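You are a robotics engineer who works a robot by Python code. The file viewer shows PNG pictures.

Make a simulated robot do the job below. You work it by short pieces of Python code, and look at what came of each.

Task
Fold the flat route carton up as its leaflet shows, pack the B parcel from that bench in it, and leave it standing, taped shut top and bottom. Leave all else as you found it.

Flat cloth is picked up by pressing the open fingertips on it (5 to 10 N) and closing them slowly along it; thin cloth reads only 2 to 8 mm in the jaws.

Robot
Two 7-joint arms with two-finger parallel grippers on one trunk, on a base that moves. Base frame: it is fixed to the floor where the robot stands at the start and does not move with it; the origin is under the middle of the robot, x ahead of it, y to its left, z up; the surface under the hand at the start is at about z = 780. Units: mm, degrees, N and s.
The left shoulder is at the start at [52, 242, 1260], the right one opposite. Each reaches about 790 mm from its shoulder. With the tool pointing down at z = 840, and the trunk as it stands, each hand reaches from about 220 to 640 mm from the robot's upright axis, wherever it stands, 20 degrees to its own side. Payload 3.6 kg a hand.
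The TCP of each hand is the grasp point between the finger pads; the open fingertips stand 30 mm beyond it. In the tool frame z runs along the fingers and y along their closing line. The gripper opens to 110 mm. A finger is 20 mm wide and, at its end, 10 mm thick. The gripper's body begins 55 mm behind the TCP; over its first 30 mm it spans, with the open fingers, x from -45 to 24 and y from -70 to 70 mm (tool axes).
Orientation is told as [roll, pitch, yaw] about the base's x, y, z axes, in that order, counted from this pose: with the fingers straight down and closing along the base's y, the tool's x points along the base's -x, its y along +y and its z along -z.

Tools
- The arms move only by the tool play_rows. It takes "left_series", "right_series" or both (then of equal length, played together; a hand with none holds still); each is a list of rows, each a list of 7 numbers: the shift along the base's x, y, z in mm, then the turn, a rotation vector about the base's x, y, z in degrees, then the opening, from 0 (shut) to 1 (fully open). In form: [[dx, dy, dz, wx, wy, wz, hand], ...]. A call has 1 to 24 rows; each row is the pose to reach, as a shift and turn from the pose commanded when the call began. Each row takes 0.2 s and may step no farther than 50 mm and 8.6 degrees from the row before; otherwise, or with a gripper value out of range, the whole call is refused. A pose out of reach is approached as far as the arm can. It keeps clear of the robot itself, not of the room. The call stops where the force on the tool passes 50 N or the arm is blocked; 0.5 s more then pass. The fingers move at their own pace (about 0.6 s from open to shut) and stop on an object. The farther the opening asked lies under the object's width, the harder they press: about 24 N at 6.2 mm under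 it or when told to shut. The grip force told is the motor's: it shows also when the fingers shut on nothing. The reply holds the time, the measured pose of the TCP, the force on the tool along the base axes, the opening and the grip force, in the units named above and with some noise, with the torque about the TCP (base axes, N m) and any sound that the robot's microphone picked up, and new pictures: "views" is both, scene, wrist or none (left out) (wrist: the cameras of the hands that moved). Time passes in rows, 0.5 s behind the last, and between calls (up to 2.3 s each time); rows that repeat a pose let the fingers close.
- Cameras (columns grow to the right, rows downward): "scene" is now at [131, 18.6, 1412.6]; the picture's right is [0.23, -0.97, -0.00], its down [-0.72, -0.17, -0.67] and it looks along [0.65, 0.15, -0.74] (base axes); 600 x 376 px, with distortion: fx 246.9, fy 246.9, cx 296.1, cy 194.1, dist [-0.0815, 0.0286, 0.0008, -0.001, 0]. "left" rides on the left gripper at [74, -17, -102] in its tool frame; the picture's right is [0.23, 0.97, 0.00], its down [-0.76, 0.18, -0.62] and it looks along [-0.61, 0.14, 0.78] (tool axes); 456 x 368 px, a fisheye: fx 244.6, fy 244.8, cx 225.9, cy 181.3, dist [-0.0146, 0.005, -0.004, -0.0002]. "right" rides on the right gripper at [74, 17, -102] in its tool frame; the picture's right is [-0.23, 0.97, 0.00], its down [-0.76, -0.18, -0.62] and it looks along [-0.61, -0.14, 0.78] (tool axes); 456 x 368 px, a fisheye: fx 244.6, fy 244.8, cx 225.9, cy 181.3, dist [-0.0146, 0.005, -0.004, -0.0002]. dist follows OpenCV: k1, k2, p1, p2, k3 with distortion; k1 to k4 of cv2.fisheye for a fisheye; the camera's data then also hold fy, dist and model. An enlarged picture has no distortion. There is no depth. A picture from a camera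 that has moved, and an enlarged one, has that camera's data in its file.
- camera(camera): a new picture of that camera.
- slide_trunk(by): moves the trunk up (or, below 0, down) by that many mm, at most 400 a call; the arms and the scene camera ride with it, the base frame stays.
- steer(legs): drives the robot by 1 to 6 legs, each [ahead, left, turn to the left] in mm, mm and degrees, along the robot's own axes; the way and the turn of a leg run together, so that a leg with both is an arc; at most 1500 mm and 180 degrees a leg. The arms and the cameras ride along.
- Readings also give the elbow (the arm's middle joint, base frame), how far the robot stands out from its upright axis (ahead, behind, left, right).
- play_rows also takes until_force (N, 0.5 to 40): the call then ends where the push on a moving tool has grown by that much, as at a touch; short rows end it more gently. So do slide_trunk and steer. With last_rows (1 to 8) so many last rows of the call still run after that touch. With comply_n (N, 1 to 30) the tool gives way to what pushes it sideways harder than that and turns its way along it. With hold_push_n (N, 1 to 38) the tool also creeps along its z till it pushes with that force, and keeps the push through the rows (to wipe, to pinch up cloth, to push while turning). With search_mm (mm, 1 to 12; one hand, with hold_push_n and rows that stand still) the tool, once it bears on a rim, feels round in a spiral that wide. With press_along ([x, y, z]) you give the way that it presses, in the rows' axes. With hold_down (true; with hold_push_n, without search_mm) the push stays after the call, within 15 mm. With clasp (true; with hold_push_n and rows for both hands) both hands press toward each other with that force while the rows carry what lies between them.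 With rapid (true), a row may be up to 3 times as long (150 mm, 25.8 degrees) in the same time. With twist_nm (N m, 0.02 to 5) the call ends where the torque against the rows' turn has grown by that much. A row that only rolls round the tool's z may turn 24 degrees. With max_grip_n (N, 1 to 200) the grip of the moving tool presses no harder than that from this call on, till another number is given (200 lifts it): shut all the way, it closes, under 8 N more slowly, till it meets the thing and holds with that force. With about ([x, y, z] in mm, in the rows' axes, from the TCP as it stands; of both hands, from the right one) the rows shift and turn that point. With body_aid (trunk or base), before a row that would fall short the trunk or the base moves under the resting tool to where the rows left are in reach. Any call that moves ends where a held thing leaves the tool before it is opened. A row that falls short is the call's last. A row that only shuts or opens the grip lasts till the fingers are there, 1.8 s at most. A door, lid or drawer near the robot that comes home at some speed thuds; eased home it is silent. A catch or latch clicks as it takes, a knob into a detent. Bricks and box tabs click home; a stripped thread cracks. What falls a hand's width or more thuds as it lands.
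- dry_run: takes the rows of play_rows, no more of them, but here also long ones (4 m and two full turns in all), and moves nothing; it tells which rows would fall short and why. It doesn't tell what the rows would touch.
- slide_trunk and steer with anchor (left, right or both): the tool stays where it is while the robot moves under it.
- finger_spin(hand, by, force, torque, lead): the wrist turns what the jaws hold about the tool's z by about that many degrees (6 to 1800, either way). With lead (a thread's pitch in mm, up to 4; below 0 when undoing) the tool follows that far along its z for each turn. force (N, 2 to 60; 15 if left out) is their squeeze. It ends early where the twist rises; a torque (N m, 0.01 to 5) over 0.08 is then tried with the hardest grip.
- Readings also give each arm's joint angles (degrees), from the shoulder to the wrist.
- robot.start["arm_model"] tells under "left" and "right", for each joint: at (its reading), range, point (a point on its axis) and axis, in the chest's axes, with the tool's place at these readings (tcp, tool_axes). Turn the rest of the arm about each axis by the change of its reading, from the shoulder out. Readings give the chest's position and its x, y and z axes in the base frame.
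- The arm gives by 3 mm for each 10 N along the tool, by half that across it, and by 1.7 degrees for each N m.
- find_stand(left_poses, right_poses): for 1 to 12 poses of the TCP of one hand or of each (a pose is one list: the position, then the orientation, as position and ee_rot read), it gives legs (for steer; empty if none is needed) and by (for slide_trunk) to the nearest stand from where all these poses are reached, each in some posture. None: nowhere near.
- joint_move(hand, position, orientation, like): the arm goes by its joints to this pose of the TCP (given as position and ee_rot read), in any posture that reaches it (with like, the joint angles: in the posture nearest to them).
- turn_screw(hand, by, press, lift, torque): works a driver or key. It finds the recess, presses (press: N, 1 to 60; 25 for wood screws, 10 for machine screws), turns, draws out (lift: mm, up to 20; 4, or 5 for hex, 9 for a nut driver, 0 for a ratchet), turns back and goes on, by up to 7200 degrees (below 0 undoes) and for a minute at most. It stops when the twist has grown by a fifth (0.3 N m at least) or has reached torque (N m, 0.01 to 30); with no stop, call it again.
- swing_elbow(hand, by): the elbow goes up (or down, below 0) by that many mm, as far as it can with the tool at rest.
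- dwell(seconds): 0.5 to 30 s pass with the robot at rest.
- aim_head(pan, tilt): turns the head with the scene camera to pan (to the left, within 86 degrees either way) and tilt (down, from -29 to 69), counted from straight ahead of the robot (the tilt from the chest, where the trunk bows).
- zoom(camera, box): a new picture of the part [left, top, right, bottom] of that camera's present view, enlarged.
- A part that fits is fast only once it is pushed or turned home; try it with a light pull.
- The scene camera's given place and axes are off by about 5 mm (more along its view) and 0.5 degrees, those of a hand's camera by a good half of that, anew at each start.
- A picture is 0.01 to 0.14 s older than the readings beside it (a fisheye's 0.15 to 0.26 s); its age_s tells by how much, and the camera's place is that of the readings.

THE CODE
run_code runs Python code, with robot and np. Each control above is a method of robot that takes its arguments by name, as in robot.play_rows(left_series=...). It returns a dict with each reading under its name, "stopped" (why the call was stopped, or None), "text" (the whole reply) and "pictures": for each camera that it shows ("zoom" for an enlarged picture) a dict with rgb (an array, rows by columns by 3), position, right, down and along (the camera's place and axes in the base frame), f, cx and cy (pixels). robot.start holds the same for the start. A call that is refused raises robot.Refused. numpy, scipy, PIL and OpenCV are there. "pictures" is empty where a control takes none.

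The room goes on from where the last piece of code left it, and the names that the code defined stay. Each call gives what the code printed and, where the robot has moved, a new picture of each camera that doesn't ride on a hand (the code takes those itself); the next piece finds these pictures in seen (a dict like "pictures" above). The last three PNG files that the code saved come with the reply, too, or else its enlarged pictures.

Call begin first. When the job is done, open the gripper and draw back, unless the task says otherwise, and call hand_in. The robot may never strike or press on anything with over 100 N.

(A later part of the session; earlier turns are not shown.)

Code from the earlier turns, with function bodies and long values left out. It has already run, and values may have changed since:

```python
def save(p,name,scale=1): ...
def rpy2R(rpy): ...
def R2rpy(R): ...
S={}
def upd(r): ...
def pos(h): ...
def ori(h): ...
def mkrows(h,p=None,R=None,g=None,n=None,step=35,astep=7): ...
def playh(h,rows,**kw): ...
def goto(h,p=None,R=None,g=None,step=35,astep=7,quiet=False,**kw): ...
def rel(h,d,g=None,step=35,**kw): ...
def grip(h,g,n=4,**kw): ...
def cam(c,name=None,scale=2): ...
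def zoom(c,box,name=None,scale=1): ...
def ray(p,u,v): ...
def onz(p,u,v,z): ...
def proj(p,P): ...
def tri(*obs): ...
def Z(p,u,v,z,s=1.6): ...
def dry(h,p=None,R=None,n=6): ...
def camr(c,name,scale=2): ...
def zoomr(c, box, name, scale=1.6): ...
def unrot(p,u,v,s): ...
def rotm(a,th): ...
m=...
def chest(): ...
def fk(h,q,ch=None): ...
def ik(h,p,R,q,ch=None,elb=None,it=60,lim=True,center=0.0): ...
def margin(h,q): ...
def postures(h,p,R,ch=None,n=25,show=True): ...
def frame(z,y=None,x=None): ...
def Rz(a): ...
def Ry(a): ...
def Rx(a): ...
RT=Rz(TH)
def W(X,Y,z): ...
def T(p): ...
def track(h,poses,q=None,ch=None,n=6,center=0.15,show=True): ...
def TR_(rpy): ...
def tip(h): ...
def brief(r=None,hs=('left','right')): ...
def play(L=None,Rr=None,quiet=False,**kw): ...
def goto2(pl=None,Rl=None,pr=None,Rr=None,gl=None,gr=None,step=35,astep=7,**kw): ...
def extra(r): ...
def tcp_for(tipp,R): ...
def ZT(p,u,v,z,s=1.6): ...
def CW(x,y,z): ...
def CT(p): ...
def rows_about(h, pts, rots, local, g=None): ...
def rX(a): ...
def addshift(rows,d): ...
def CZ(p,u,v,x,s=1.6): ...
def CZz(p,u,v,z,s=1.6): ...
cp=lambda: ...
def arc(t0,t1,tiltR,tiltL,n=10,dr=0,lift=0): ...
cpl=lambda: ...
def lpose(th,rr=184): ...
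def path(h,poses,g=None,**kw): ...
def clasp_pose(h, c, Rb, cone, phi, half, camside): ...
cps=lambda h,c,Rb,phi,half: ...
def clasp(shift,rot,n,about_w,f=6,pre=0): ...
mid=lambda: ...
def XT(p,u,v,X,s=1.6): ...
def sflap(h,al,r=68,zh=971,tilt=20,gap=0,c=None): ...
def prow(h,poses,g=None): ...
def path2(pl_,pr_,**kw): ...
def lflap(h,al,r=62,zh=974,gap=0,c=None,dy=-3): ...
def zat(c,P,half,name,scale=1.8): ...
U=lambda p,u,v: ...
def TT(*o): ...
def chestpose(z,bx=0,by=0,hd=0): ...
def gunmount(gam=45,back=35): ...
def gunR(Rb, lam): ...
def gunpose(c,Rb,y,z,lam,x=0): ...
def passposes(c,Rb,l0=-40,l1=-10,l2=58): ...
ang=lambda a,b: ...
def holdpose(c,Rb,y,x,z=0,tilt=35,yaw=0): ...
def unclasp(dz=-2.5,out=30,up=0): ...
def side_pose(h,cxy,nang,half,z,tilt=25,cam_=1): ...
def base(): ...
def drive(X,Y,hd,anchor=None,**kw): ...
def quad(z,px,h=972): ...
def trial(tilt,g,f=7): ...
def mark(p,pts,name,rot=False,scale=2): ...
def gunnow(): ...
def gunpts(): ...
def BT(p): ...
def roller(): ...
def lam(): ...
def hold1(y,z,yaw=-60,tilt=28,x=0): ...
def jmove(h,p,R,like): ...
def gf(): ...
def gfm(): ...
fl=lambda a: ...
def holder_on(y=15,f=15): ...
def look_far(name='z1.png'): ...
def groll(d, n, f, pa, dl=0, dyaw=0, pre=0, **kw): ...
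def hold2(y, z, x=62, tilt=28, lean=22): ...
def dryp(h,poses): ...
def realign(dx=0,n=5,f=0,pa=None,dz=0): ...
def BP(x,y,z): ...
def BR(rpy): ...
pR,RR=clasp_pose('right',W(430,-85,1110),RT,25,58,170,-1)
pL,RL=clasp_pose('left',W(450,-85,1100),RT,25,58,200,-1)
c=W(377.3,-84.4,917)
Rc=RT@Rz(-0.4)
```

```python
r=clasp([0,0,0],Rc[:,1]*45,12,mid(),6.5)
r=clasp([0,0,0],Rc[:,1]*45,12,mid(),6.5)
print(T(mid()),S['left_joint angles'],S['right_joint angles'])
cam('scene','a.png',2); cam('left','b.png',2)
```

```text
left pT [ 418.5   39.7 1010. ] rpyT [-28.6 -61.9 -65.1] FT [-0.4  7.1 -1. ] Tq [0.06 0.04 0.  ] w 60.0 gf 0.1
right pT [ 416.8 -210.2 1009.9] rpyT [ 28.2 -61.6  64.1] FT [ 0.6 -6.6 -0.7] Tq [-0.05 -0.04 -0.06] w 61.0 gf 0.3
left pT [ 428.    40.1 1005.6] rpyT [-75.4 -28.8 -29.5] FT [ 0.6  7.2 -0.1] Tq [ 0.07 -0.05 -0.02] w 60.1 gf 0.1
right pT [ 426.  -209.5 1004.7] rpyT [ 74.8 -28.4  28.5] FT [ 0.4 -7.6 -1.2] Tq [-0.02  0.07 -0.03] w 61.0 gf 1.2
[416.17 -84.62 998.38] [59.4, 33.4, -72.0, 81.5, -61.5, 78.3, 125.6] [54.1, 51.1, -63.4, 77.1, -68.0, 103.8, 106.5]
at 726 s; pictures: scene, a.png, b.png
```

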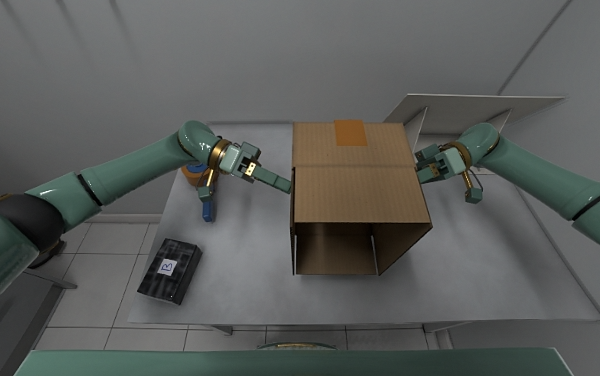

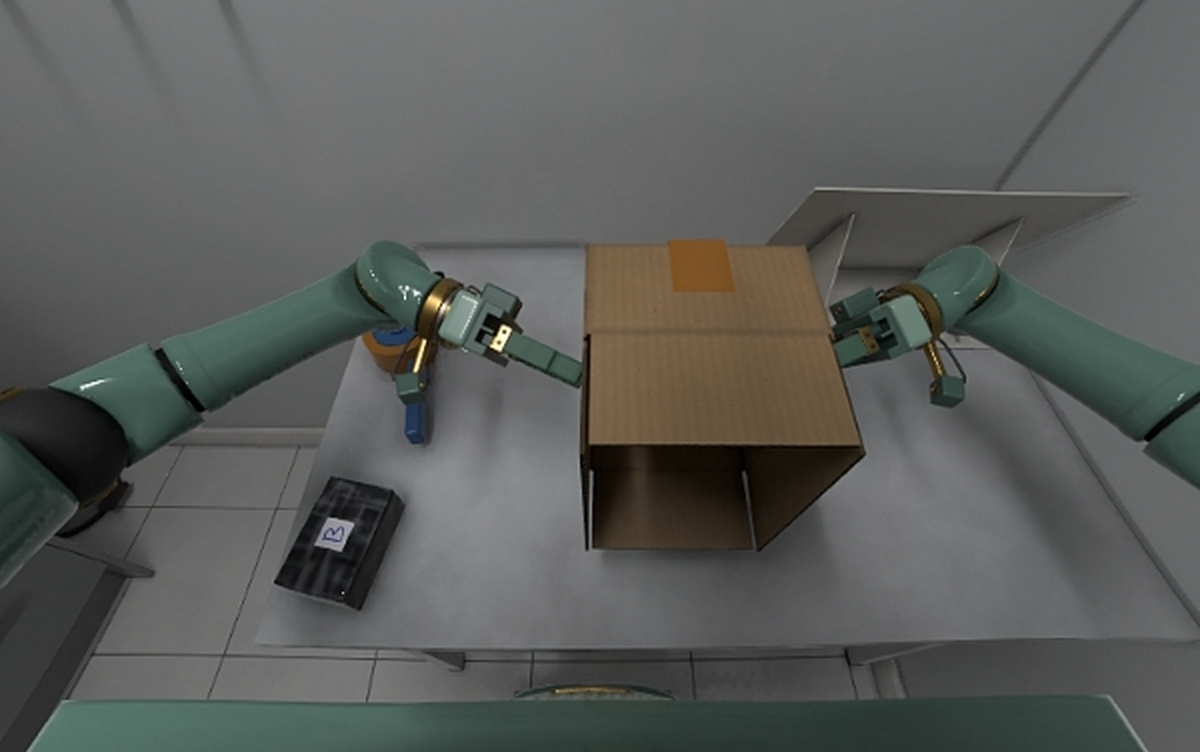

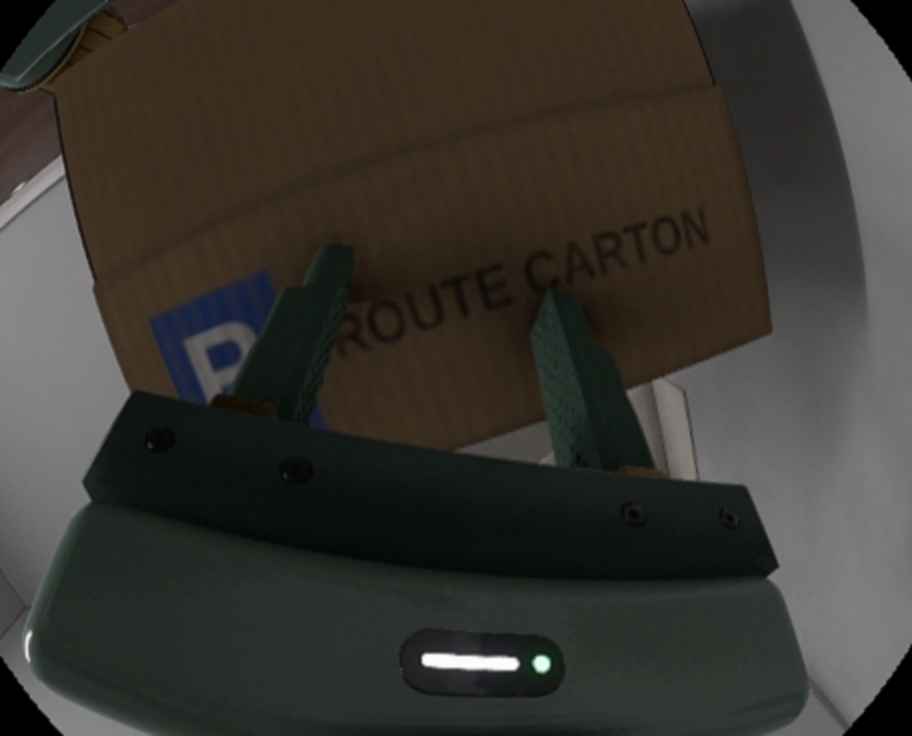

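```python
r=clasp([0,0,913-mid()[2]],[0,0,0],12,mid(),6.5)
def setdown(f=6.5,n=10,thr=1.2):
    for i in range(n):
        r=clasp([0,0,-2],[0,0,0],1,mid(),f,pre=0)
        r2=upd(robot.dwell(seconds=0.5))
        fz=S['left_mean force'][2]+S['right_mean force'][2]
        print('  z',round(mid()[2],1),'Fz',round(fz,2))
        if fz>thr: break
setdown()
cam('scene','a.png',2); cam('left','b.png',2)
```

```text
left pT [428.5  40.3 920.6] rpyT [-75.5 -28.8 -29.5] FT [-0.6  7.  -0.8] Tq [ 0.02  0.03 -0.05] w 60.1 gf 0.3
right pT [ 424.9 -210.1  919. ] rpyT [ 74.8 -28.4  28.6] FT [-0.1 -6.3 -0.9] Tq [-0.08 -0.   -0.02] w 61.0 gf 0.0
left pT [429.1  39.2 917.8] rpyT [-75.4 -28.8 -29.3] FT [-0.2  7.2  1.9] Tq [0.   0.05 0.02] w 60.0 gf 0.5
right pT [ 424.5 -210.6  918.4] rpyT [ 74.9 -28.4  28.5] FT [ 0.4 -7.   0.3] Tq [-0.03  0.04  0.03] w 61.0 gf 0.4
  z 910.4 Fz 2.62
at 730 s; pictures: scene, a.png, b.png
```

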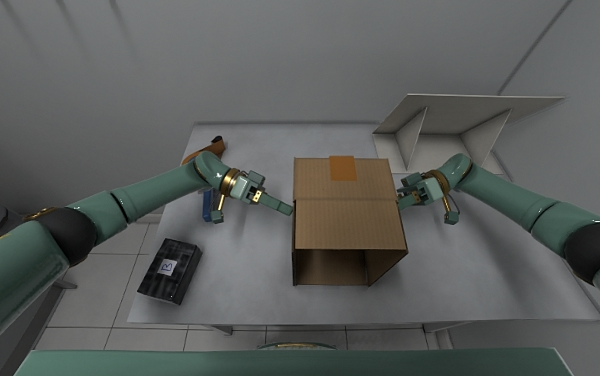

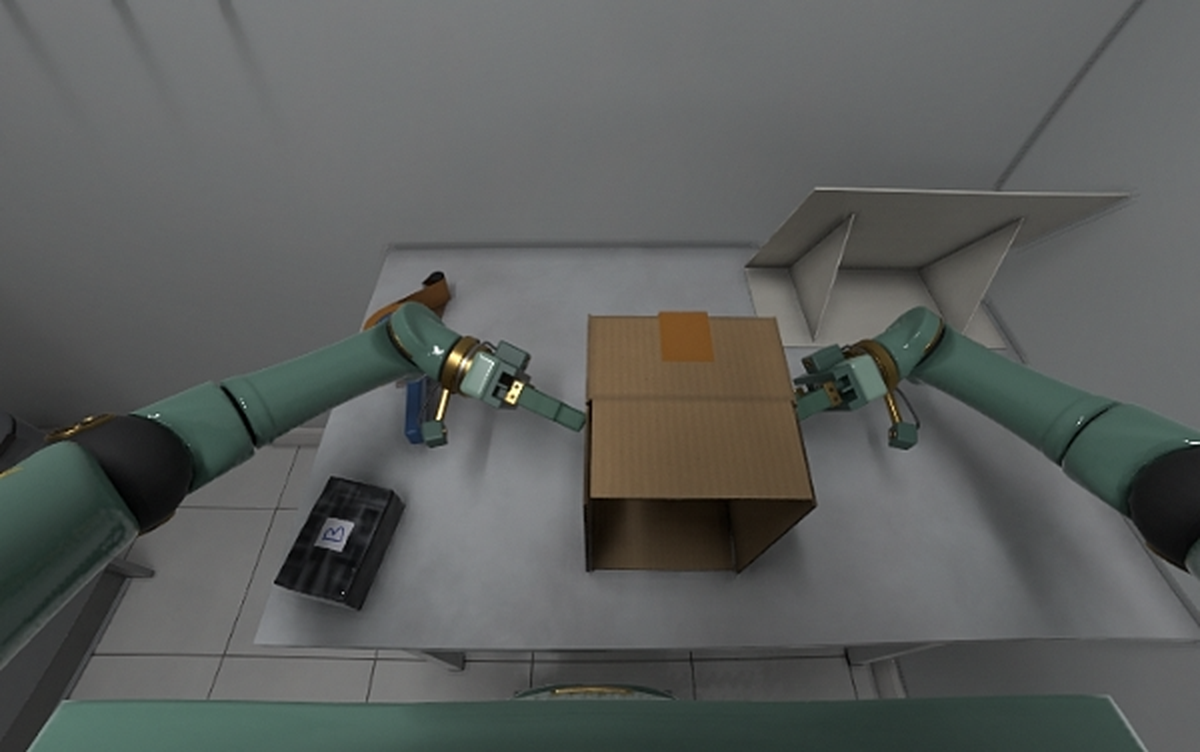

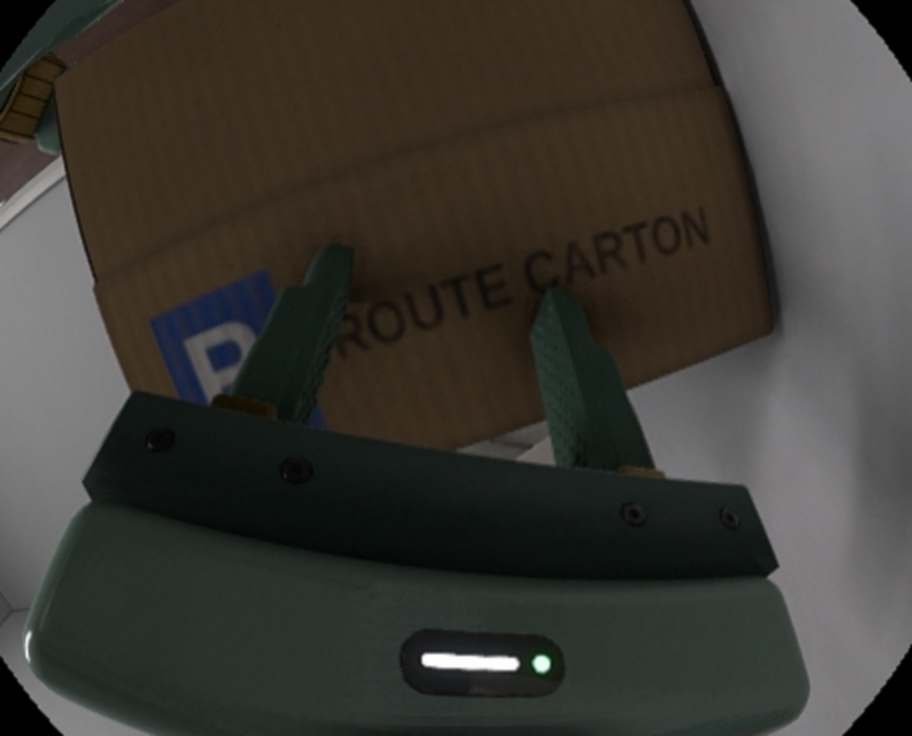

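```python
m0=mid().copy()
unclasp(dz=0,out=30)
cam('left','b.png',2)
c=W(408,-85,909)
for ph in (118,88,58,25):
    r=goto2(*clasp_pose('left',c,Rc,25,ph,123,-1),*clasp_pose('right',c,Rc,25,ph,123,-1),quiet=True)
print(S['left_joint angles'],S['right_joint angles'])
z=zoom('scene',[265,150,425,310],'z1.png',1.6)
```

```text
left pT [429.2  39.1 917.7] rpyT [-75.3 -28.8 -29.3] FT [0.1 7.3 2. ] Tq [0.04 0.04 0.04] w 59.9 gf 0.0
right pT [ 424.9 -209.4  916.6] rpyT [ 75.1 -28.4  28.5] FT [-0.2 -6.7  0.6] Tq [0.04 0.1  0.02] w 61.0 gf 0.3
[15.4, 40.2, -46.2, 105.2, -70.8, 26.4, 22.1] [1.8, 55.5, -25.8, 96.8, -49.1, 52.3, -8.4]
at 738 s; pictures: scene, b.png, z1.png
```

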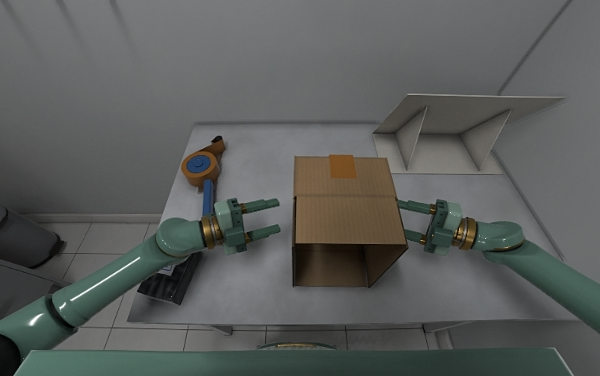

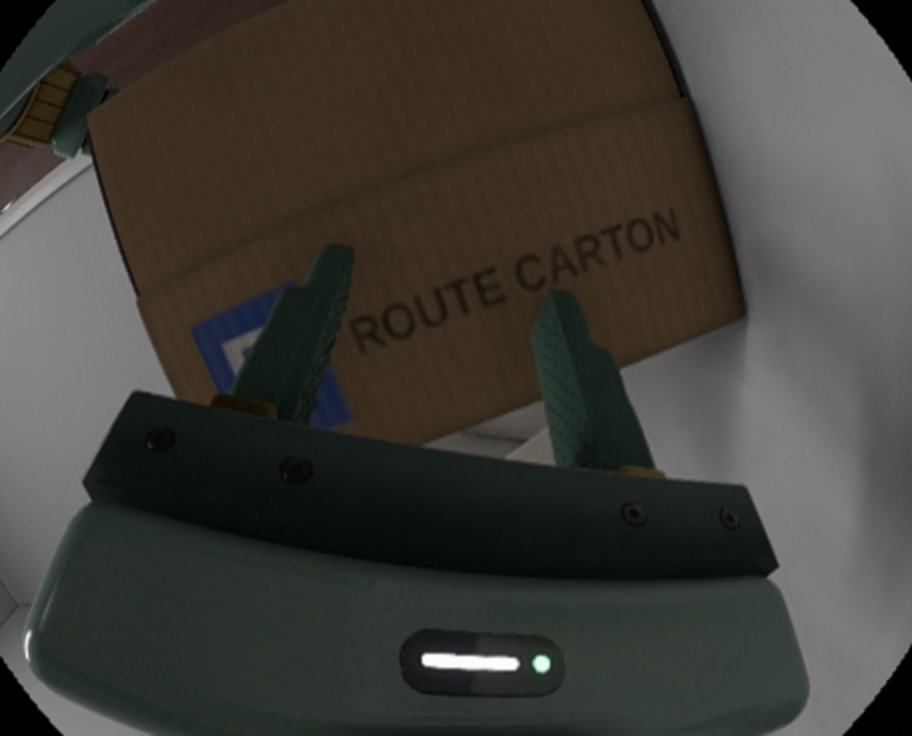

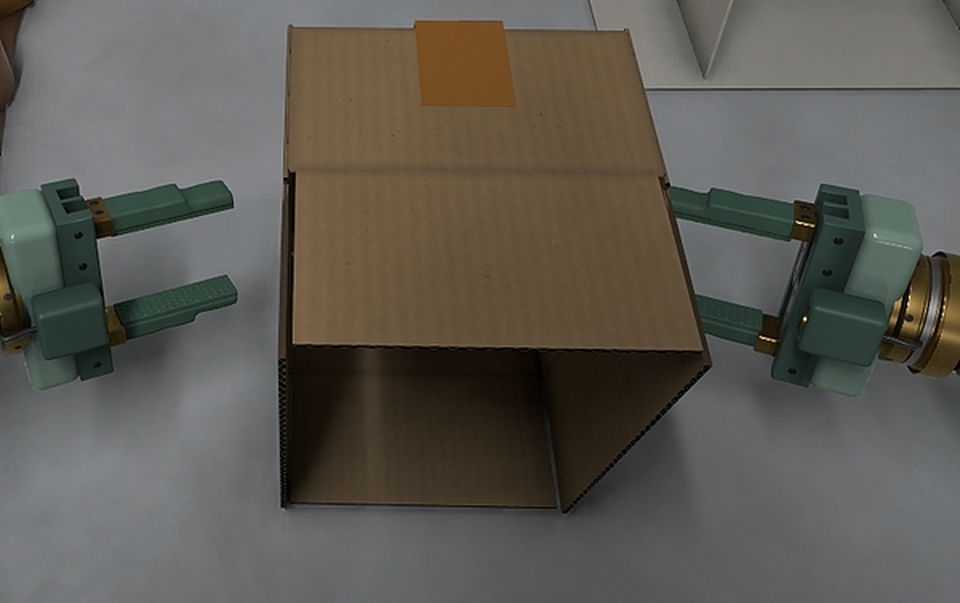

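```python
for px in [(290,27),(628,30),(665,180),(288,176),(703,351),(294,345)]: print(ZT(z,*px,1034))
for px in [(285,506),(566,511)]: print(ZT(z,*px,781))
c=W(410,-85,908)
r=goto2(*clasp_pose('left',c,Rc,25,25,98,-1),*clasp_pose('right',c,Rc,25,25,98,-1),step=6,until_force=4)
r=clasp([0,0,0],[0,0,0],1,mid(),6.5,pre=9)
print(T(tip('left')),T(tip('right')))
r=clasp([0,0,25],[0,0,0],5,mid(),6.5,pre=1)
r=clasp([0,0,35],[0,0,0],6,mid(),6.5)
print(T(mid()))
cam('scene','a.png',2); cam('left','b.png',2)
```

```text
[ 472.7    6.4 1034. ]
[ 470.6 -179.2 1034. ]
[ 371.3 -176.1 1034. ]
[ 373.5    7.  1034. ]
[ 282.7 -171.5 1034. ]
[ 285.4    4.1 1034. ]
[282.5  10.  781. ]
[ 279.5 -174.8  781. ]
left pT [398.9  42.7 911.1] rpyT [  78.6  -22.2 -153.3] FT [-1.  -0.2  0.6] Tq [0.03 0.01 0.01] w 59.9 gf 0.1
right pT [ 398.4 -214.   914.9] rpyT [-79.3 -22.8 152.3] FT [ 0.2 -0.2 -0.7] Tq [0.02 0.02 0.  ] w 61.0 gf 0.0
left pT [399.9  39.  913.9] rpyT [  78.2  -22.1 -153.3] FT [-0.2  7.1 -0.7] Tq [ 0.1   0.02 -0.02] w 60.3 gf 0.2
right pT [ 399.2 -209.9  914.8] rpyT [-79.3 -22.8 152. ] FT [ 1.  -6.3  0. ] Tq [ 0.1   0.   -0.07] w 61.2 gf 1.3
[411.06  11.74 908.22] [ 411.13 -182.86  909.67]
left pT [400.2  39.6 938. ] rpyT [  78.3  -22.1 -153.2] FT [ 0.4  5.9 -1.8] Tq [ 0.09  0.03 -0.01] w 60.3 gf 0.5
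right pT [ 399.9 -210.5  938.4] rpyT [-79.3 -22.8 152. ] FT [-0.4 -6.8  0.5] Tq [ 0.03 -0.02 -0.06] w 61.2 gf 0.4
left pT [400.3  40.  973.3] rpyT [  78.3  -22.1 -153.2] FT [-0.4  7.2 -0.8] Tq [0.09 0.02 0.02] w 60.3 gf 0.1
right pT [ 399.6 -208.4  973.7] rpyT [-79.3 -22.8 152. ] FT [ 0.4 -7.1  0.4] Tq [ 0.01  0.01 -0.07] w 61.2 gf 0.7
[411.52 -84.32 968.11]
at 745 s; pictures: scene, a.png, b.png
```

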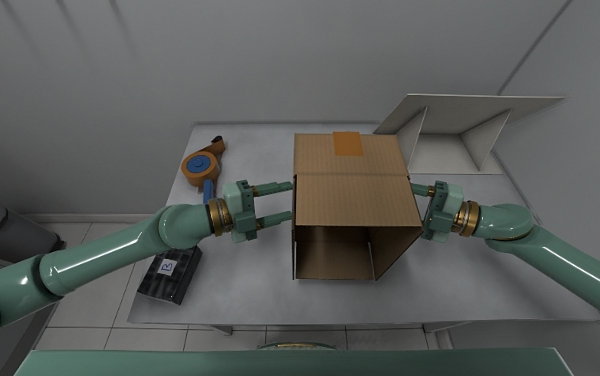

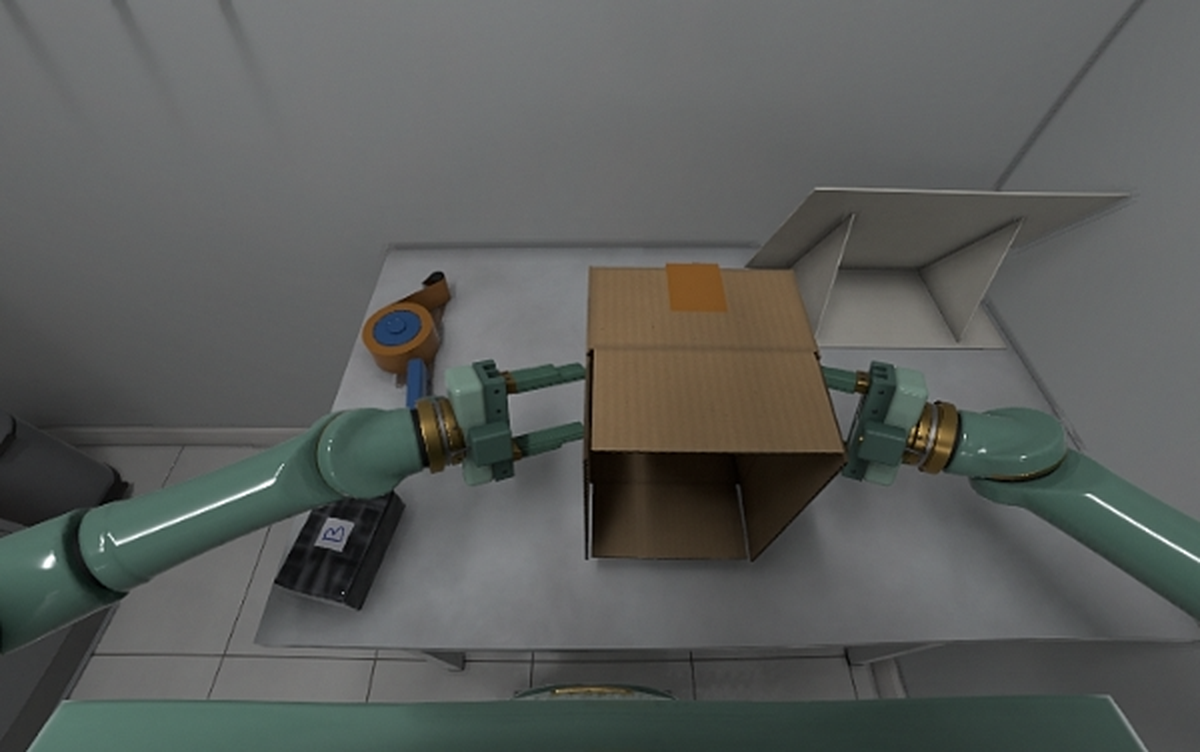

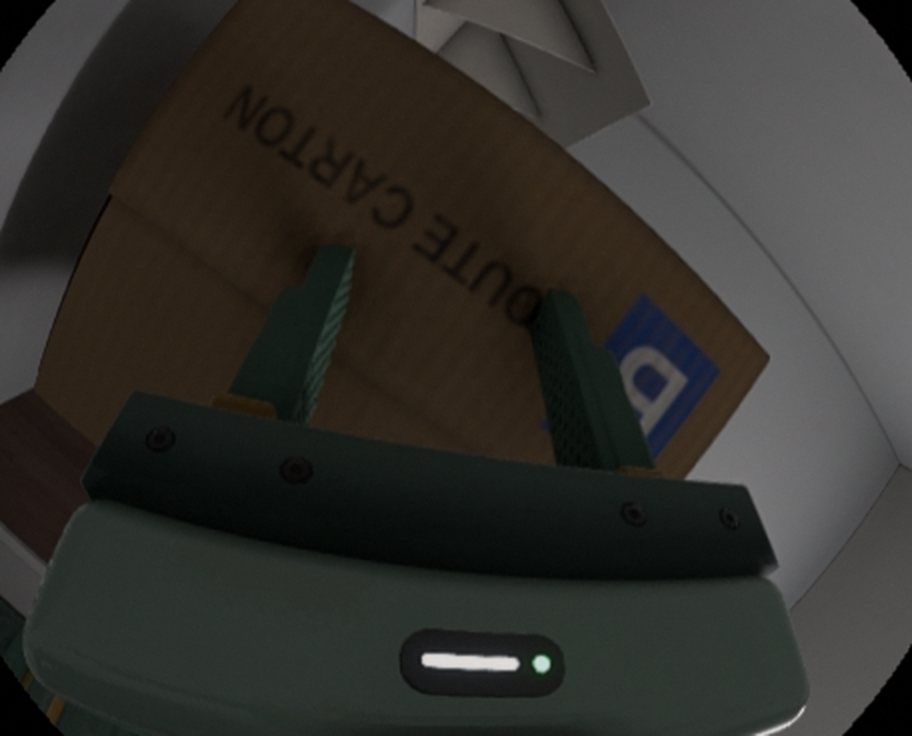

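```python
r=clasp([0,0,0],Rc[:,1]*45,12,mid(),6.5)
r=clasp([0,0,0],Rc[:,1]*44.7,12,mid(),6.5)
tg=W(354,-85,862)
r=clasp(tg-mid(),[0,0,0],14,mid(),6.5)
print(T(mid()),S['left_joint angles'],S['right_joint angles'])
cam('scene','a.png',2); cam('left','b.png',2)
```

```text
left pT [406.5  39.  979.8] rpyT [  40.7  -57.8 -126.9] FT [-1.5  5.2 -0.6] Tq [ 0.08  0.04 -0.1 ] w 60.3 gf 0.8
right pT [ 407.2 -209.8  982. ] rpyT [-40.9 -57.9 125.2] FT [ 1.2 -5.9 -0.3] Tq [-0.04 -0.04 -0.08] w 61.2 gf 0.4
left pT [418.4  38.3 982. ] rpyT [-47.  -55.2 -49.4] FT [-1.1  6.9 -1.2] Tq [ 0.01  0.06 -0.13] w 60.3 gf 0.6
right pT [ 418.5 -210.7  977.2] rpyT [ 46.7 -55.1  48. ] FT [-0.3 -7.7  0.1] Tq [-0.02 -0.05  0.07] w 61.2 gf 0.6
left pT [358.8  41.5 875.5] rpyT [-47.1 -55.3 -49.3] FT [-0.4  6.   0. ] Tq [-0.02 -0.03 -0.16] w 60.4 gf 0.7
right pT [ 358.8 -209.   873.1] rpyT [ 46.6 -55.3  48. ] FT [ 1.7 -6.8 -1.2] Tq [-0.06  0.    0.01] w 61.2 gf 0.1
[353.49 -83.69 862.62] [35.8, 36.2, -63.7, 91.9, -81.7, 59.7, 103.7] [34.9, 56.5, -63.3, 86.5, -64.7, 74.3, 76.1]
at 754 s; pictures: scene, a.png, b.png
```

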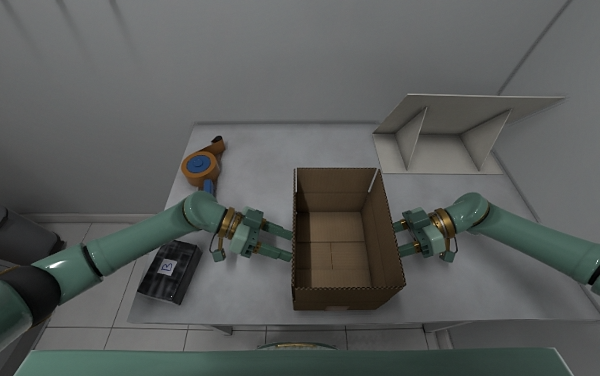

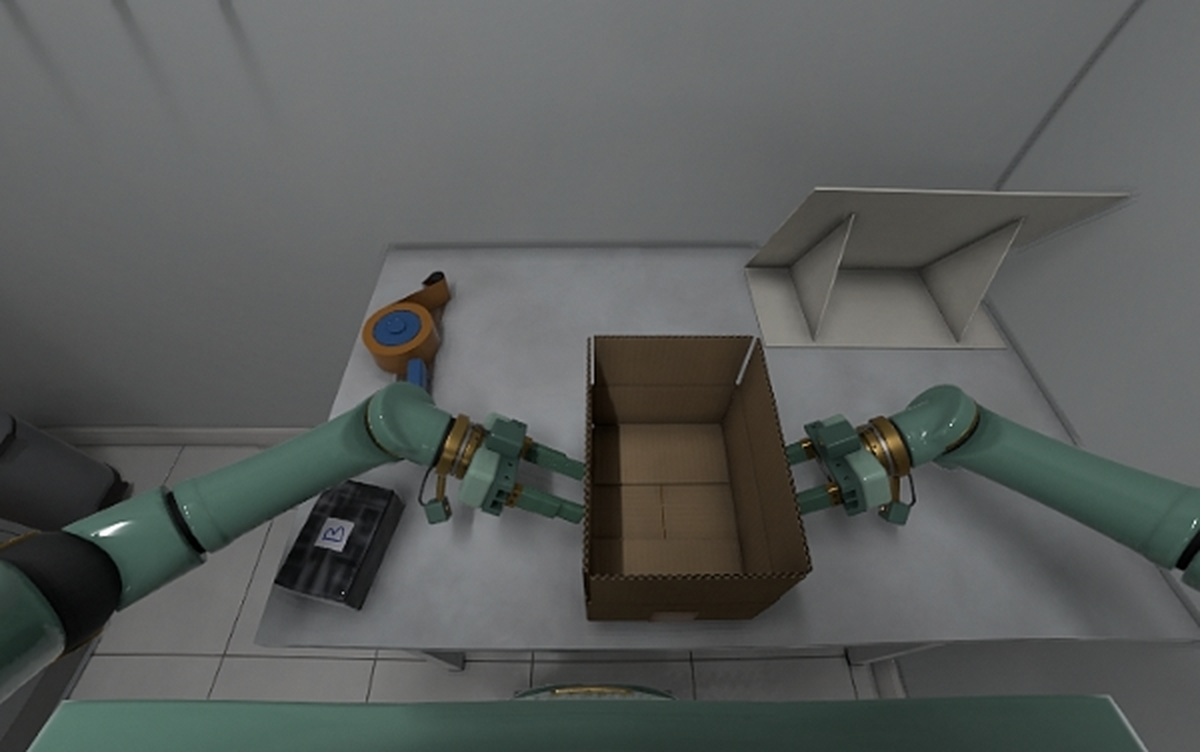

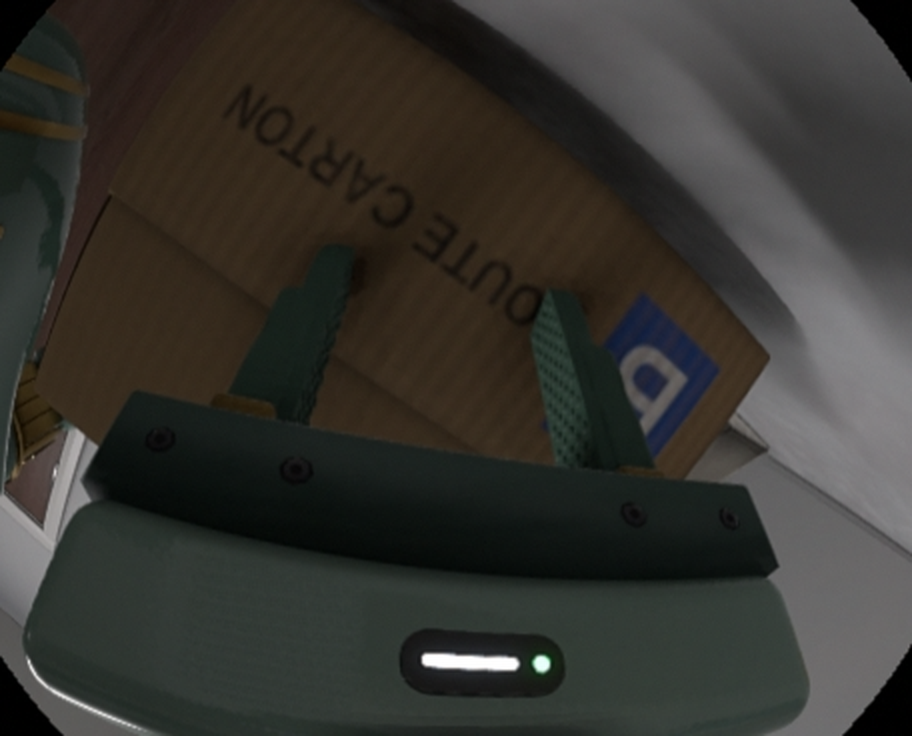

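```python
r=clasp([0,0,-12],[0,0,0],4,mid(),6.5)
setdown(thr=0.8)
unclasp(dz=0,out=30)
r=goto2(pos('left')+[0,0,170],None,pos('right')+[0,0,170],None,quiet=True)
z=zoom('scene',[265,155,425,320],'z1.png',1.6)
```

```text
left pT [358.6  41.  863.1] rpyT [-46.9 -55.2 -49.4] FT [-0.3  6.8 -0.9] Tq [ 0.03  0.04 -0.04] w 60.4 gf 0.1
right pT [ 359.1 -209.3  861. ] rpyT [ 46.6 -55.2  48. ] FT [ 0.4 -6.3 -0.3] Tq [-0.02  0.04  0.03] w 61.2 gf 0.3
left pT [358.7  40.6 861.2] rpyT [-46.9 -55.2 -49.4] FT [-0.5  6.   0. ] Tq [-0.02 -0.02 -0.1 ] w 60.4 gf 0.5
right pT [ 359.1 -209.   858. ] rpyT [ 46.8 -55.1  48. ] FT [ 0.6 -6.3 -0.6] Tq [-0.03  0.04  0.03] w 61.2 gf 0.1
  z 847.5 Fz -1.04
left pT [359.1  40.1 859.1] rpyT [-46.9 -55.2 -49.4] FT [-0.6  6.9 -0.4] Tq [-0.04 -0.02 -0.17] w 60.4 gf 0.2
right pT [ 357.5 -208.9  857.4] rpyT [ 46.7 -55.1  48. ] FT [ 1.3 -8.1 -0.4] Tq [-0.05  0.   -0.01] w 61.2 gf 0.6
  z 846.1 Fz -1.81
left pT [359.3  39.4 856.8] rpyT [-46.9 -55.2 -49.4] FT [-0.1  7.   0.2] Tq [-0.04 -0.02 -0.17] w 60.4 gf 1.1
right pT [ 359.  -209.   854.9] rpyT [ 46.7 -55.1  48. ] FT [ 0.9 -7.  -1.5] Tq [-0.09  0.06  0.01] w 61.2 gf 0.8
  z 844.1 Fz -1.25
left pT [359.4  38.9 854.4] rpyT [-47.2 -55.3 -49. ] FT [-0.1  5.6  1.7] Tq [-0.08  0.13 -0.05] w 60.4 gf 0.3
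right pT [ 358.9 -209.3  852.3] rpyT [ 46.9 -55.3  48. ] FT [ 1.1 -6.1 -0.6] Tq [-0.02  0.14  0.03] w 60.9 gf 0.0
  z 841.7 Fz 2.56
left pT [359.5  38.8 854.2] rpyT [-47.4 -55.3 -49.1] FT [-2.4  5.7  3.2] Tq [-0.1   0.07 -0.12] w 60.4 gf 0.2
right pT [ 358.7 -209.2  852.4] rpyT [ 46.9 -55.2  47.9] FT [ 0.7 -5.6 -0.8] Tq [-0.04  0.1   0.01] w 60.9 gf 0.0
at 764 s; pictures: scene, z1.png
```

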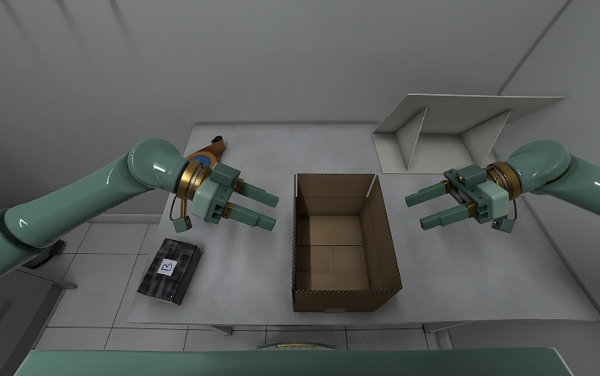

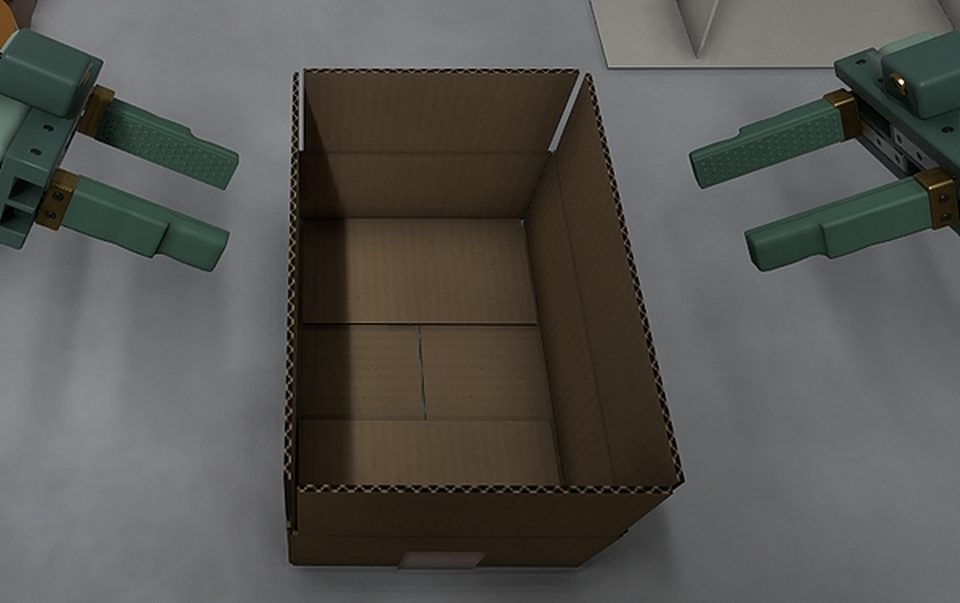

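```python
q=quad(z,[(297,70),(589,71),(680,489),(291,489)],974)
zp=zoom('scene',[125,230,215,315],'z2.png',1.6)
Rp=TR_([0,-10,-11])
print(S['left_joint angles'],S['right_joint angles'],S['chest position'])
_=postures('left',W(313,310,815),TR_([0,0,-11]),n=14)
print()
_=postures('left',W(313,310,815),TR_([0,0,169]),n=14)
print()
_=postures('left',W(354,-85,822),TR_([0,0,0]),n=14)
print()
_=postures('left',W(354,-85,822),TR_([0,0,180]),n=14)
```

```text
[array([476.8,   5.8, 974. ]), array([ 476.1, -177.4,  974. ]), array([ 226., -172.,  974.]), array([225.9,   7.9, 974. ])]
long -0.86 short 89.91 skew 0.76 centre [351.2  -83.93 974.  ]
[45.9, 48.3, -58.4, 114.4, -81.4, 61.5, 125.8] [42.4, 72.8, -56.3, 105.8, -60.1, 78.5, 89.8] [137.0, 12.6, 1254.6]
[ 45.  65. -82. 117.  75. -79.  69.] mg 27 elb [ 221.  533. 1134.]
[ 17.  59. -47. 117.  75. -94.  65.] mg 27 elb [ 176.  514. 1081.]
[  -2.   37.  -15.  117.   73. -119.   56.] mg 27 elb [120. 435. 997.]
[  -4.    5.    9.  117.   59. -139.   36.] mg 25 elb [115. 283. 942.]
[  71.   63. -114.  117. -143.   67. -143.] mg 21 elb [ 262.  532. 1176.]

[  45.   65.  -82.  117.   75.  -79. -111.] mg 27 elb [ 221.  533. 1134.]
[ -3.  -1.  13. 117. 128. 140. -77.] mg 22 elb [122. 257. 940.]
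[  59.   65.  -98.  117. -146.   73.   31.] mg 18 elb [ 241.  534. 1155.]

[  56.   -4.  -89.   76.   83. -102.  114.] mg 19 elb [ 381.  221. 1058.]
[  76.   -9. -115.   76. -126.   76. -109.] mg 14 elb [ 427.  204. 1142.]
[  33.  -11.  -59.   76.  155.  123. -162.] mg 9 elb [297. 184. 992.]

[  58.   -4.  -91.   76.   84. -100.  -66.] mg 19 elb [ 385.  222. 1063.]
[  75.   -8. -114.   76. -129.   78.   70.] mg 15 elb [ 424.  206. 1135.]
[ 23. -19. -45.  76. 134. 127.   2.] mg 4 elb [252. 144. 983.]
at 764 s; pictures: z2.png
```

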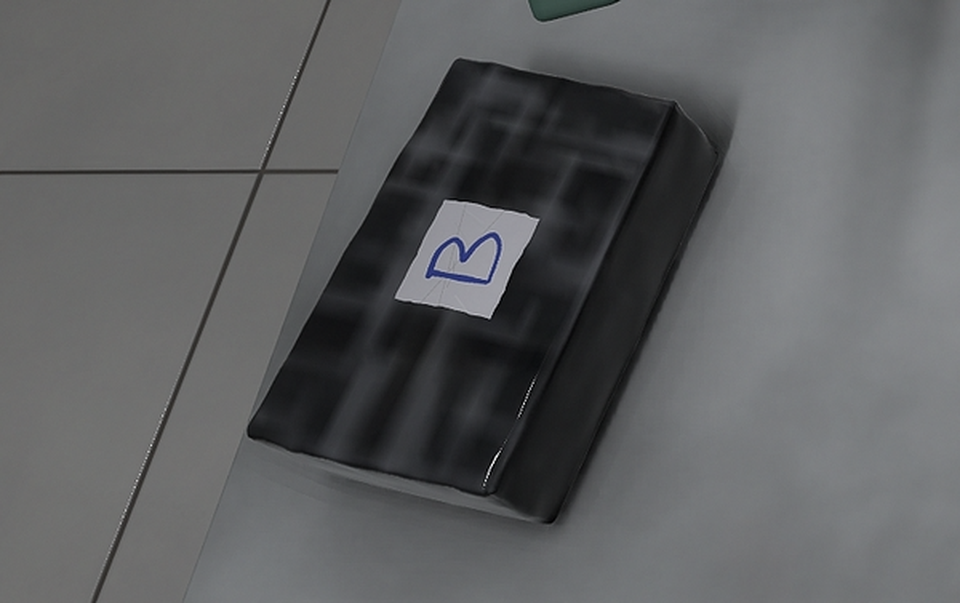

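```python
pc=[ZT(zp,*p,831) for p in [(457,60),(677,102),(493,494),(247,433)]]; print(pc,np.mean(pc,0),ang(pc[3],pc[0]),ang(pc[2],pc[1]))
print([ZT(zp,*p,781) for p in [(718,152),(557,523)]])
CX,CY=351.5,-84.0
def nflap(h,al,r=68,zh=882,gap=0,tilt=None,yaw=None):
    # short flaps at -X (left hand) and +X (right hand)
    s=-1 if h=='left' else 1; a=np.radians(al)
    if tilt is None: tilt=min(al,90)/90*16
    n=1.8+10*abs(np.cos(np.radians(al+tilt)))+gap
    inw=r*np.sin(a)-n*np.cos(a); up=r*np.cos(a)+n*np.sin(a)
    t=np.radians(tilt); o=RT[:,0]*s
    R=frame(-o*np.sin(t)+np.array([0,0,-np.cos(t)]),x=RT[:,0]*(-1 if yaw is None else yaw))
    return W(CX+s*(125.3-inw),CY,zh+up)-R[:,2]*30,R
for bx,by in ((-70,-40),(-110,-40)):
  ch=chestpose(1255,bx,by,0)
  for h in ('left','right'):
    for yw in (-1,1):
        print(bx,by,h,yw)
        ps=postures(h,*nflap(h,0,gap=10,yaw=yw),ch=ch,n=8,show=False)
        if ps: track(h,[nflap(h,0,gap=10,yaw=yw),nflap(h,115,yaw=yw)],q=ps[0][0],ch=ch)
```

```text
[array([385.3, 335.3, 831. ]), array([368.8, 249.9, 831. ]), array([235.8, 277.3, 831. ]), array([254.2, 362.8, 831. ])] [311.03 306.32 831.  ] -11.846802542796114 -11.640926940414873
[array([369.4, 250.8, 781. ]), array([236.2, 276.8, 781. ])]
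-70 -40 left -1
[  96.    1. -107.  115.  110.  -89.  141.] mg 24 err 0.0 elbT [ 294.  180. 1250.] wrT [ 204.  -84. 1170.]
[  72.    5. -102.  103.   81. -104.  137.] mg 28 err 0.0 elbT [ 267.  199. 1124.] wrT [ 231.  -84. 1072.]
-70 -40 left 1
[  87.    3. -100.  115.  110. -102.  -35.] mg 26 err 0.0 elbT [ 290.  191. 1203.] wrT [ 204.  -84. 1170.]
[  71.    5. -101.  103.   81. -105.  -44.] mg 28 err 0.0 elbT [ 264.  200. 1118.] wrT [ 231.  -84. 1072.]
-70 -40 right -1
[  80.    5.  -78.   54.  107. -110.   83.] mg 28 err 0.0 elbT [ 285. -280. 1179.] wrT [ 499.  -84. 1170.]
[  70.    5.  -80.   55.  114. -113.   86.] mg 28 err 0.0 elbT [ 267. -281. 1125.] wrT [ 472.  -84. 1072.]
-70 -40 right 1
[  93.    5. -105.   54. -110.   91.   22.] mg 28 err 0.0 elbT [ 294. -278. 1233.] wrT [ 499.  -84. 1170.]
[  82.    5. -105.   55. -108.   95.   20.] mg 28 err 0.0 elbT [ 284. -279. 1175.] wrT [ 472.  -84. 1072.]
-110 -40 left -1
[  93.    4. -104.  109.  111.  -93.  134.] mg 27 err 0.0 elbT [ 254.  194. 1235.] wrT [ 204.  -84. 1170.]
[  71.    5.  -99.   96.   80. -101.  128.] mg 28 err 0.0 elbT [ 226.  201. 1123.] wrT [ 231.  -84. 1072.]
-110 -40 left 1
[  86.    5.  -98.  109.  111. -102.  -43.] mg 28 err 0.0 elbT [ 250.  200. 1201.] wrT [ 204.  -84. 1170.]
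[  70.    5.  -98.   96.   80. -102.  -53.] mg 28 err 0.0 elbT [ 223.  202. 1118.] wrT [ 231.  -84. 1072.]
-110 -40 right -1
[  81.   -8.  -64.   26.   93. -108.   66.] mg 15 err 0.0 elbT [ 240. -212. 1190.] wrT [ 499.  -84. 1170.]
[  71.   -7.  -66.   29.  102. -115.   72.] mg 16 err 0.0 elbT [ 225. -220. 1135.] wrT [ 472.  -84. 1072.]
-110 -40 right 1
[  90.   -7. -103.   26. -111.   96.    4.] mg 16 err 0.0 elbT [ 245. -216. 1217.] wrT [ 499.  -84. 1170.]
[  80.   -6. -104.   30. -109.  101.    3.] mg 17 err 0.0 elbT [ 236. -223. 1165.] wrT [ 472.  -84. 1072.]
at 764 s; pictures: none, as the robot has not moved
```

```python
r=goto2(pos('left')+RT@np.array([0,40,70]),None,pos('right')+RT@np.array([0,-10,90]),None,quiet=True)
r=jmove('right',W(450,-300,1090),TR_([0,0,0]),[95,30,-85,85,110,-100,70])
r=jmove('left',W(400,280,1060),TR_([0,0,-11.7]),[85,45,-90,105,115,-90,70])
r=drive(-75,-50,0)
cam('scene','a.png',2)
```

```text
right pT [ 450.3 -299.9 1089.4] rpyT [-0.1  0.   0.1] FT [ 0.4 -0.3  0.9] Tq [0.01 0.02 0.01] w 61.0 gf 0.0
[81.0, 57.9, -66.9, 107.2, 132.1, -128.8, 93.5] [ 236.27 -487.01 1218.5 ]
left pT [ 399.8  280.1 1060.8] rpyT [ -0.1   0.  -11.9] FT [-0.3 -0.3  0.5] Tq [-0.02 -0.03  0.  ] w 59.9 gf 0.1
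[99.7, 62.2, -95.8, 120.3, 124.3, -105.7, 79.5] [ 222.27  508.89 1261.2 ]
left pT [ 329.9  227.2 1059.1] rpyT [ -0.1   0.1 -11.9] FT [-0.4  0.4  1. ] Tq [-0.01  0.01 -0.01] w 59.9 gf 0.0
right pT [ 380.3 -352.5 1090.4] rpyT [-0.2  0.1  0. ] FT [-0.1  0.3 -0.4] Tq [-0.01  0.02 -0.03] w 61.0 gf 0.1
base [-70.37 -47.57  -0.2 ] [506.0, 317.0, 571.0, 565.0]
at 776 s; pictures: scene, a.png
```

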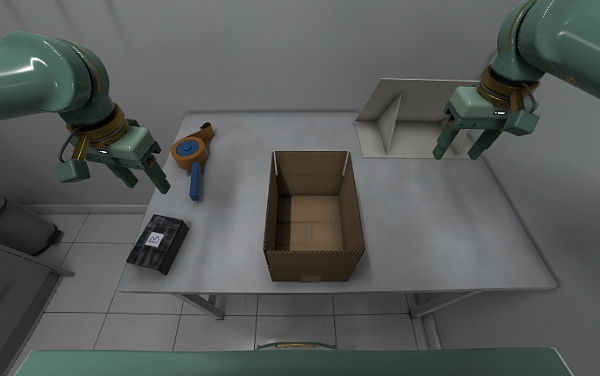

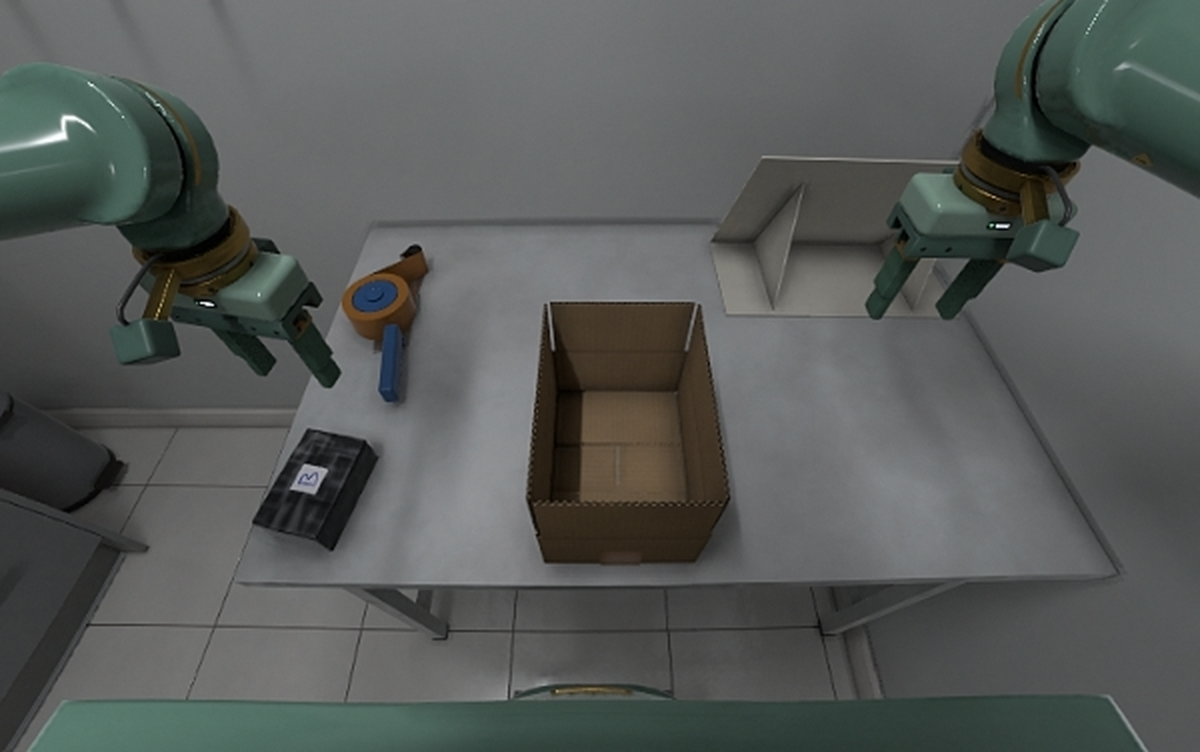

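```python
Rp=TR_([0,0,-11.7]); PC=W(312,307.5,831)
r=goto('left',PC+[0,0,75],Rp,g=1.0)
p=cam('left')
mark(p,[W(*c_) for c_ in pc],'b.png',rot=True)
dryp('left',[(PC+[0,0,-10],Rp),(PC+[0,0,220],Rp),(W(CX,CY,1050),TR_([0,0,-0.5])),(W(CX,CY,828),TR_([0,0,-0.5]))])
pl_=p
```

```text
left pT [310.8 307.  906.7] rpyT [ -0.2   0.1 -11.9] FT [-0.1 -0.4 -0.3] Tq [ 0.01  0.02 -0.02] w 109.7 gf 0.1
every row is in reach
at 777 s; pictures: scene, b.png
```

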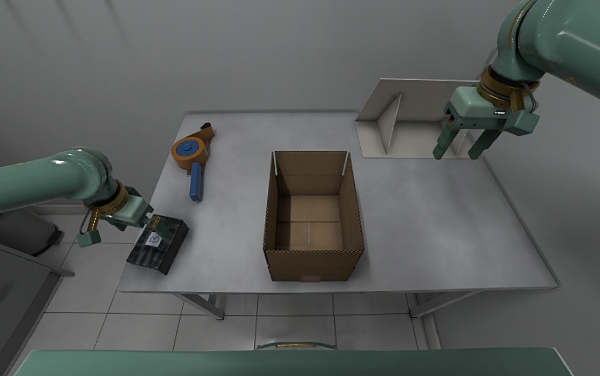

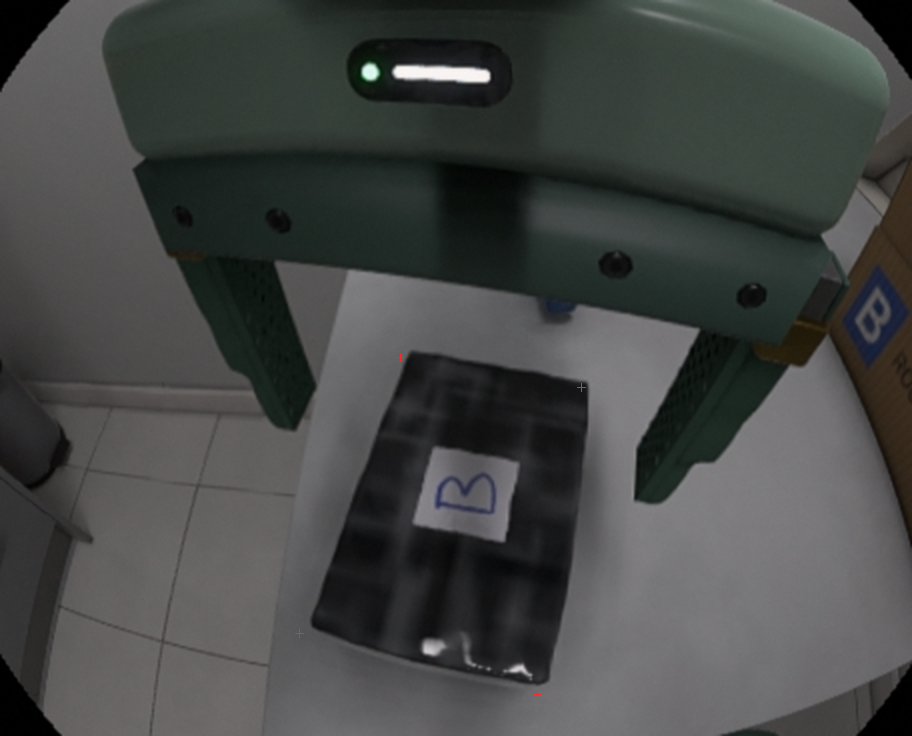

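```python
pw=[T(onz(pl_,*U(pl_,u,v),831)) for u,v in [(410,351),(589,382),(548,684),(311,624)]]
print(np.round(pw,1),np.mean(pw,0),ang(pw[3],pw[0]),ang(pw[2],pw[1]))
m=np.mean(pw,0); PC=W(m[0],m[1],831)
r=goto('left',PC+[0,0,40],Rp,quiet=True)
r=goto('left',PC+[0,0,-8],Rp,step=5,until_force=4)
camr('left','b.png')
```

```text
Traceback (most recent call last):
  File "code163", line 1, in <module>
    pw=[T(onz(pl_,*U(pl_,u,v),831)) for u,v in [(410,351),(589,382),(548,684),(311,624)]]
          ~~~^^^^^^^^^^^^^^^^^^^^^
TypeError: onz() takes 4 positional arguments but 5 were given
at 777 s; pictures: none, as the robot has not moved
```

```python
pw=[T(onz(*U(pl_,u,v),831)) for u,v in [(410,351),(589,382),(548,684),(311,624)]]
print(np.round(pw,1),np.mean(pw,0),ang(pw[3],pw[0]),ang(pw[2],pw[1]))
m=np.mean(pw,0); PC=W(m[0],m[1],831)
r=goto('left',PC+[0,0,40],Rp,quiet=True)
r=goto('left',PC+[0,0,-8],Rp,step=5,until_force=4)
camr('left','b.png')
```

```text
[[388.9 330.9 831. ]
 [371.7 245.5 831. ]
 [239.2 273.2 831. ]
 [258.2 358.4 831. ]] [314.5  301.99 831.  ] -11.88608964985785 -11.824645342949314
left pT [315.5 301.5 823.7] rpyT [ -0.    0.2 -11.4] FT [-0.  -0.6  0.4] Tq [ 0.02 -0.    0.01] w 109.7 gf 0.0
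at 781 s; pictures: scene, b.png
```

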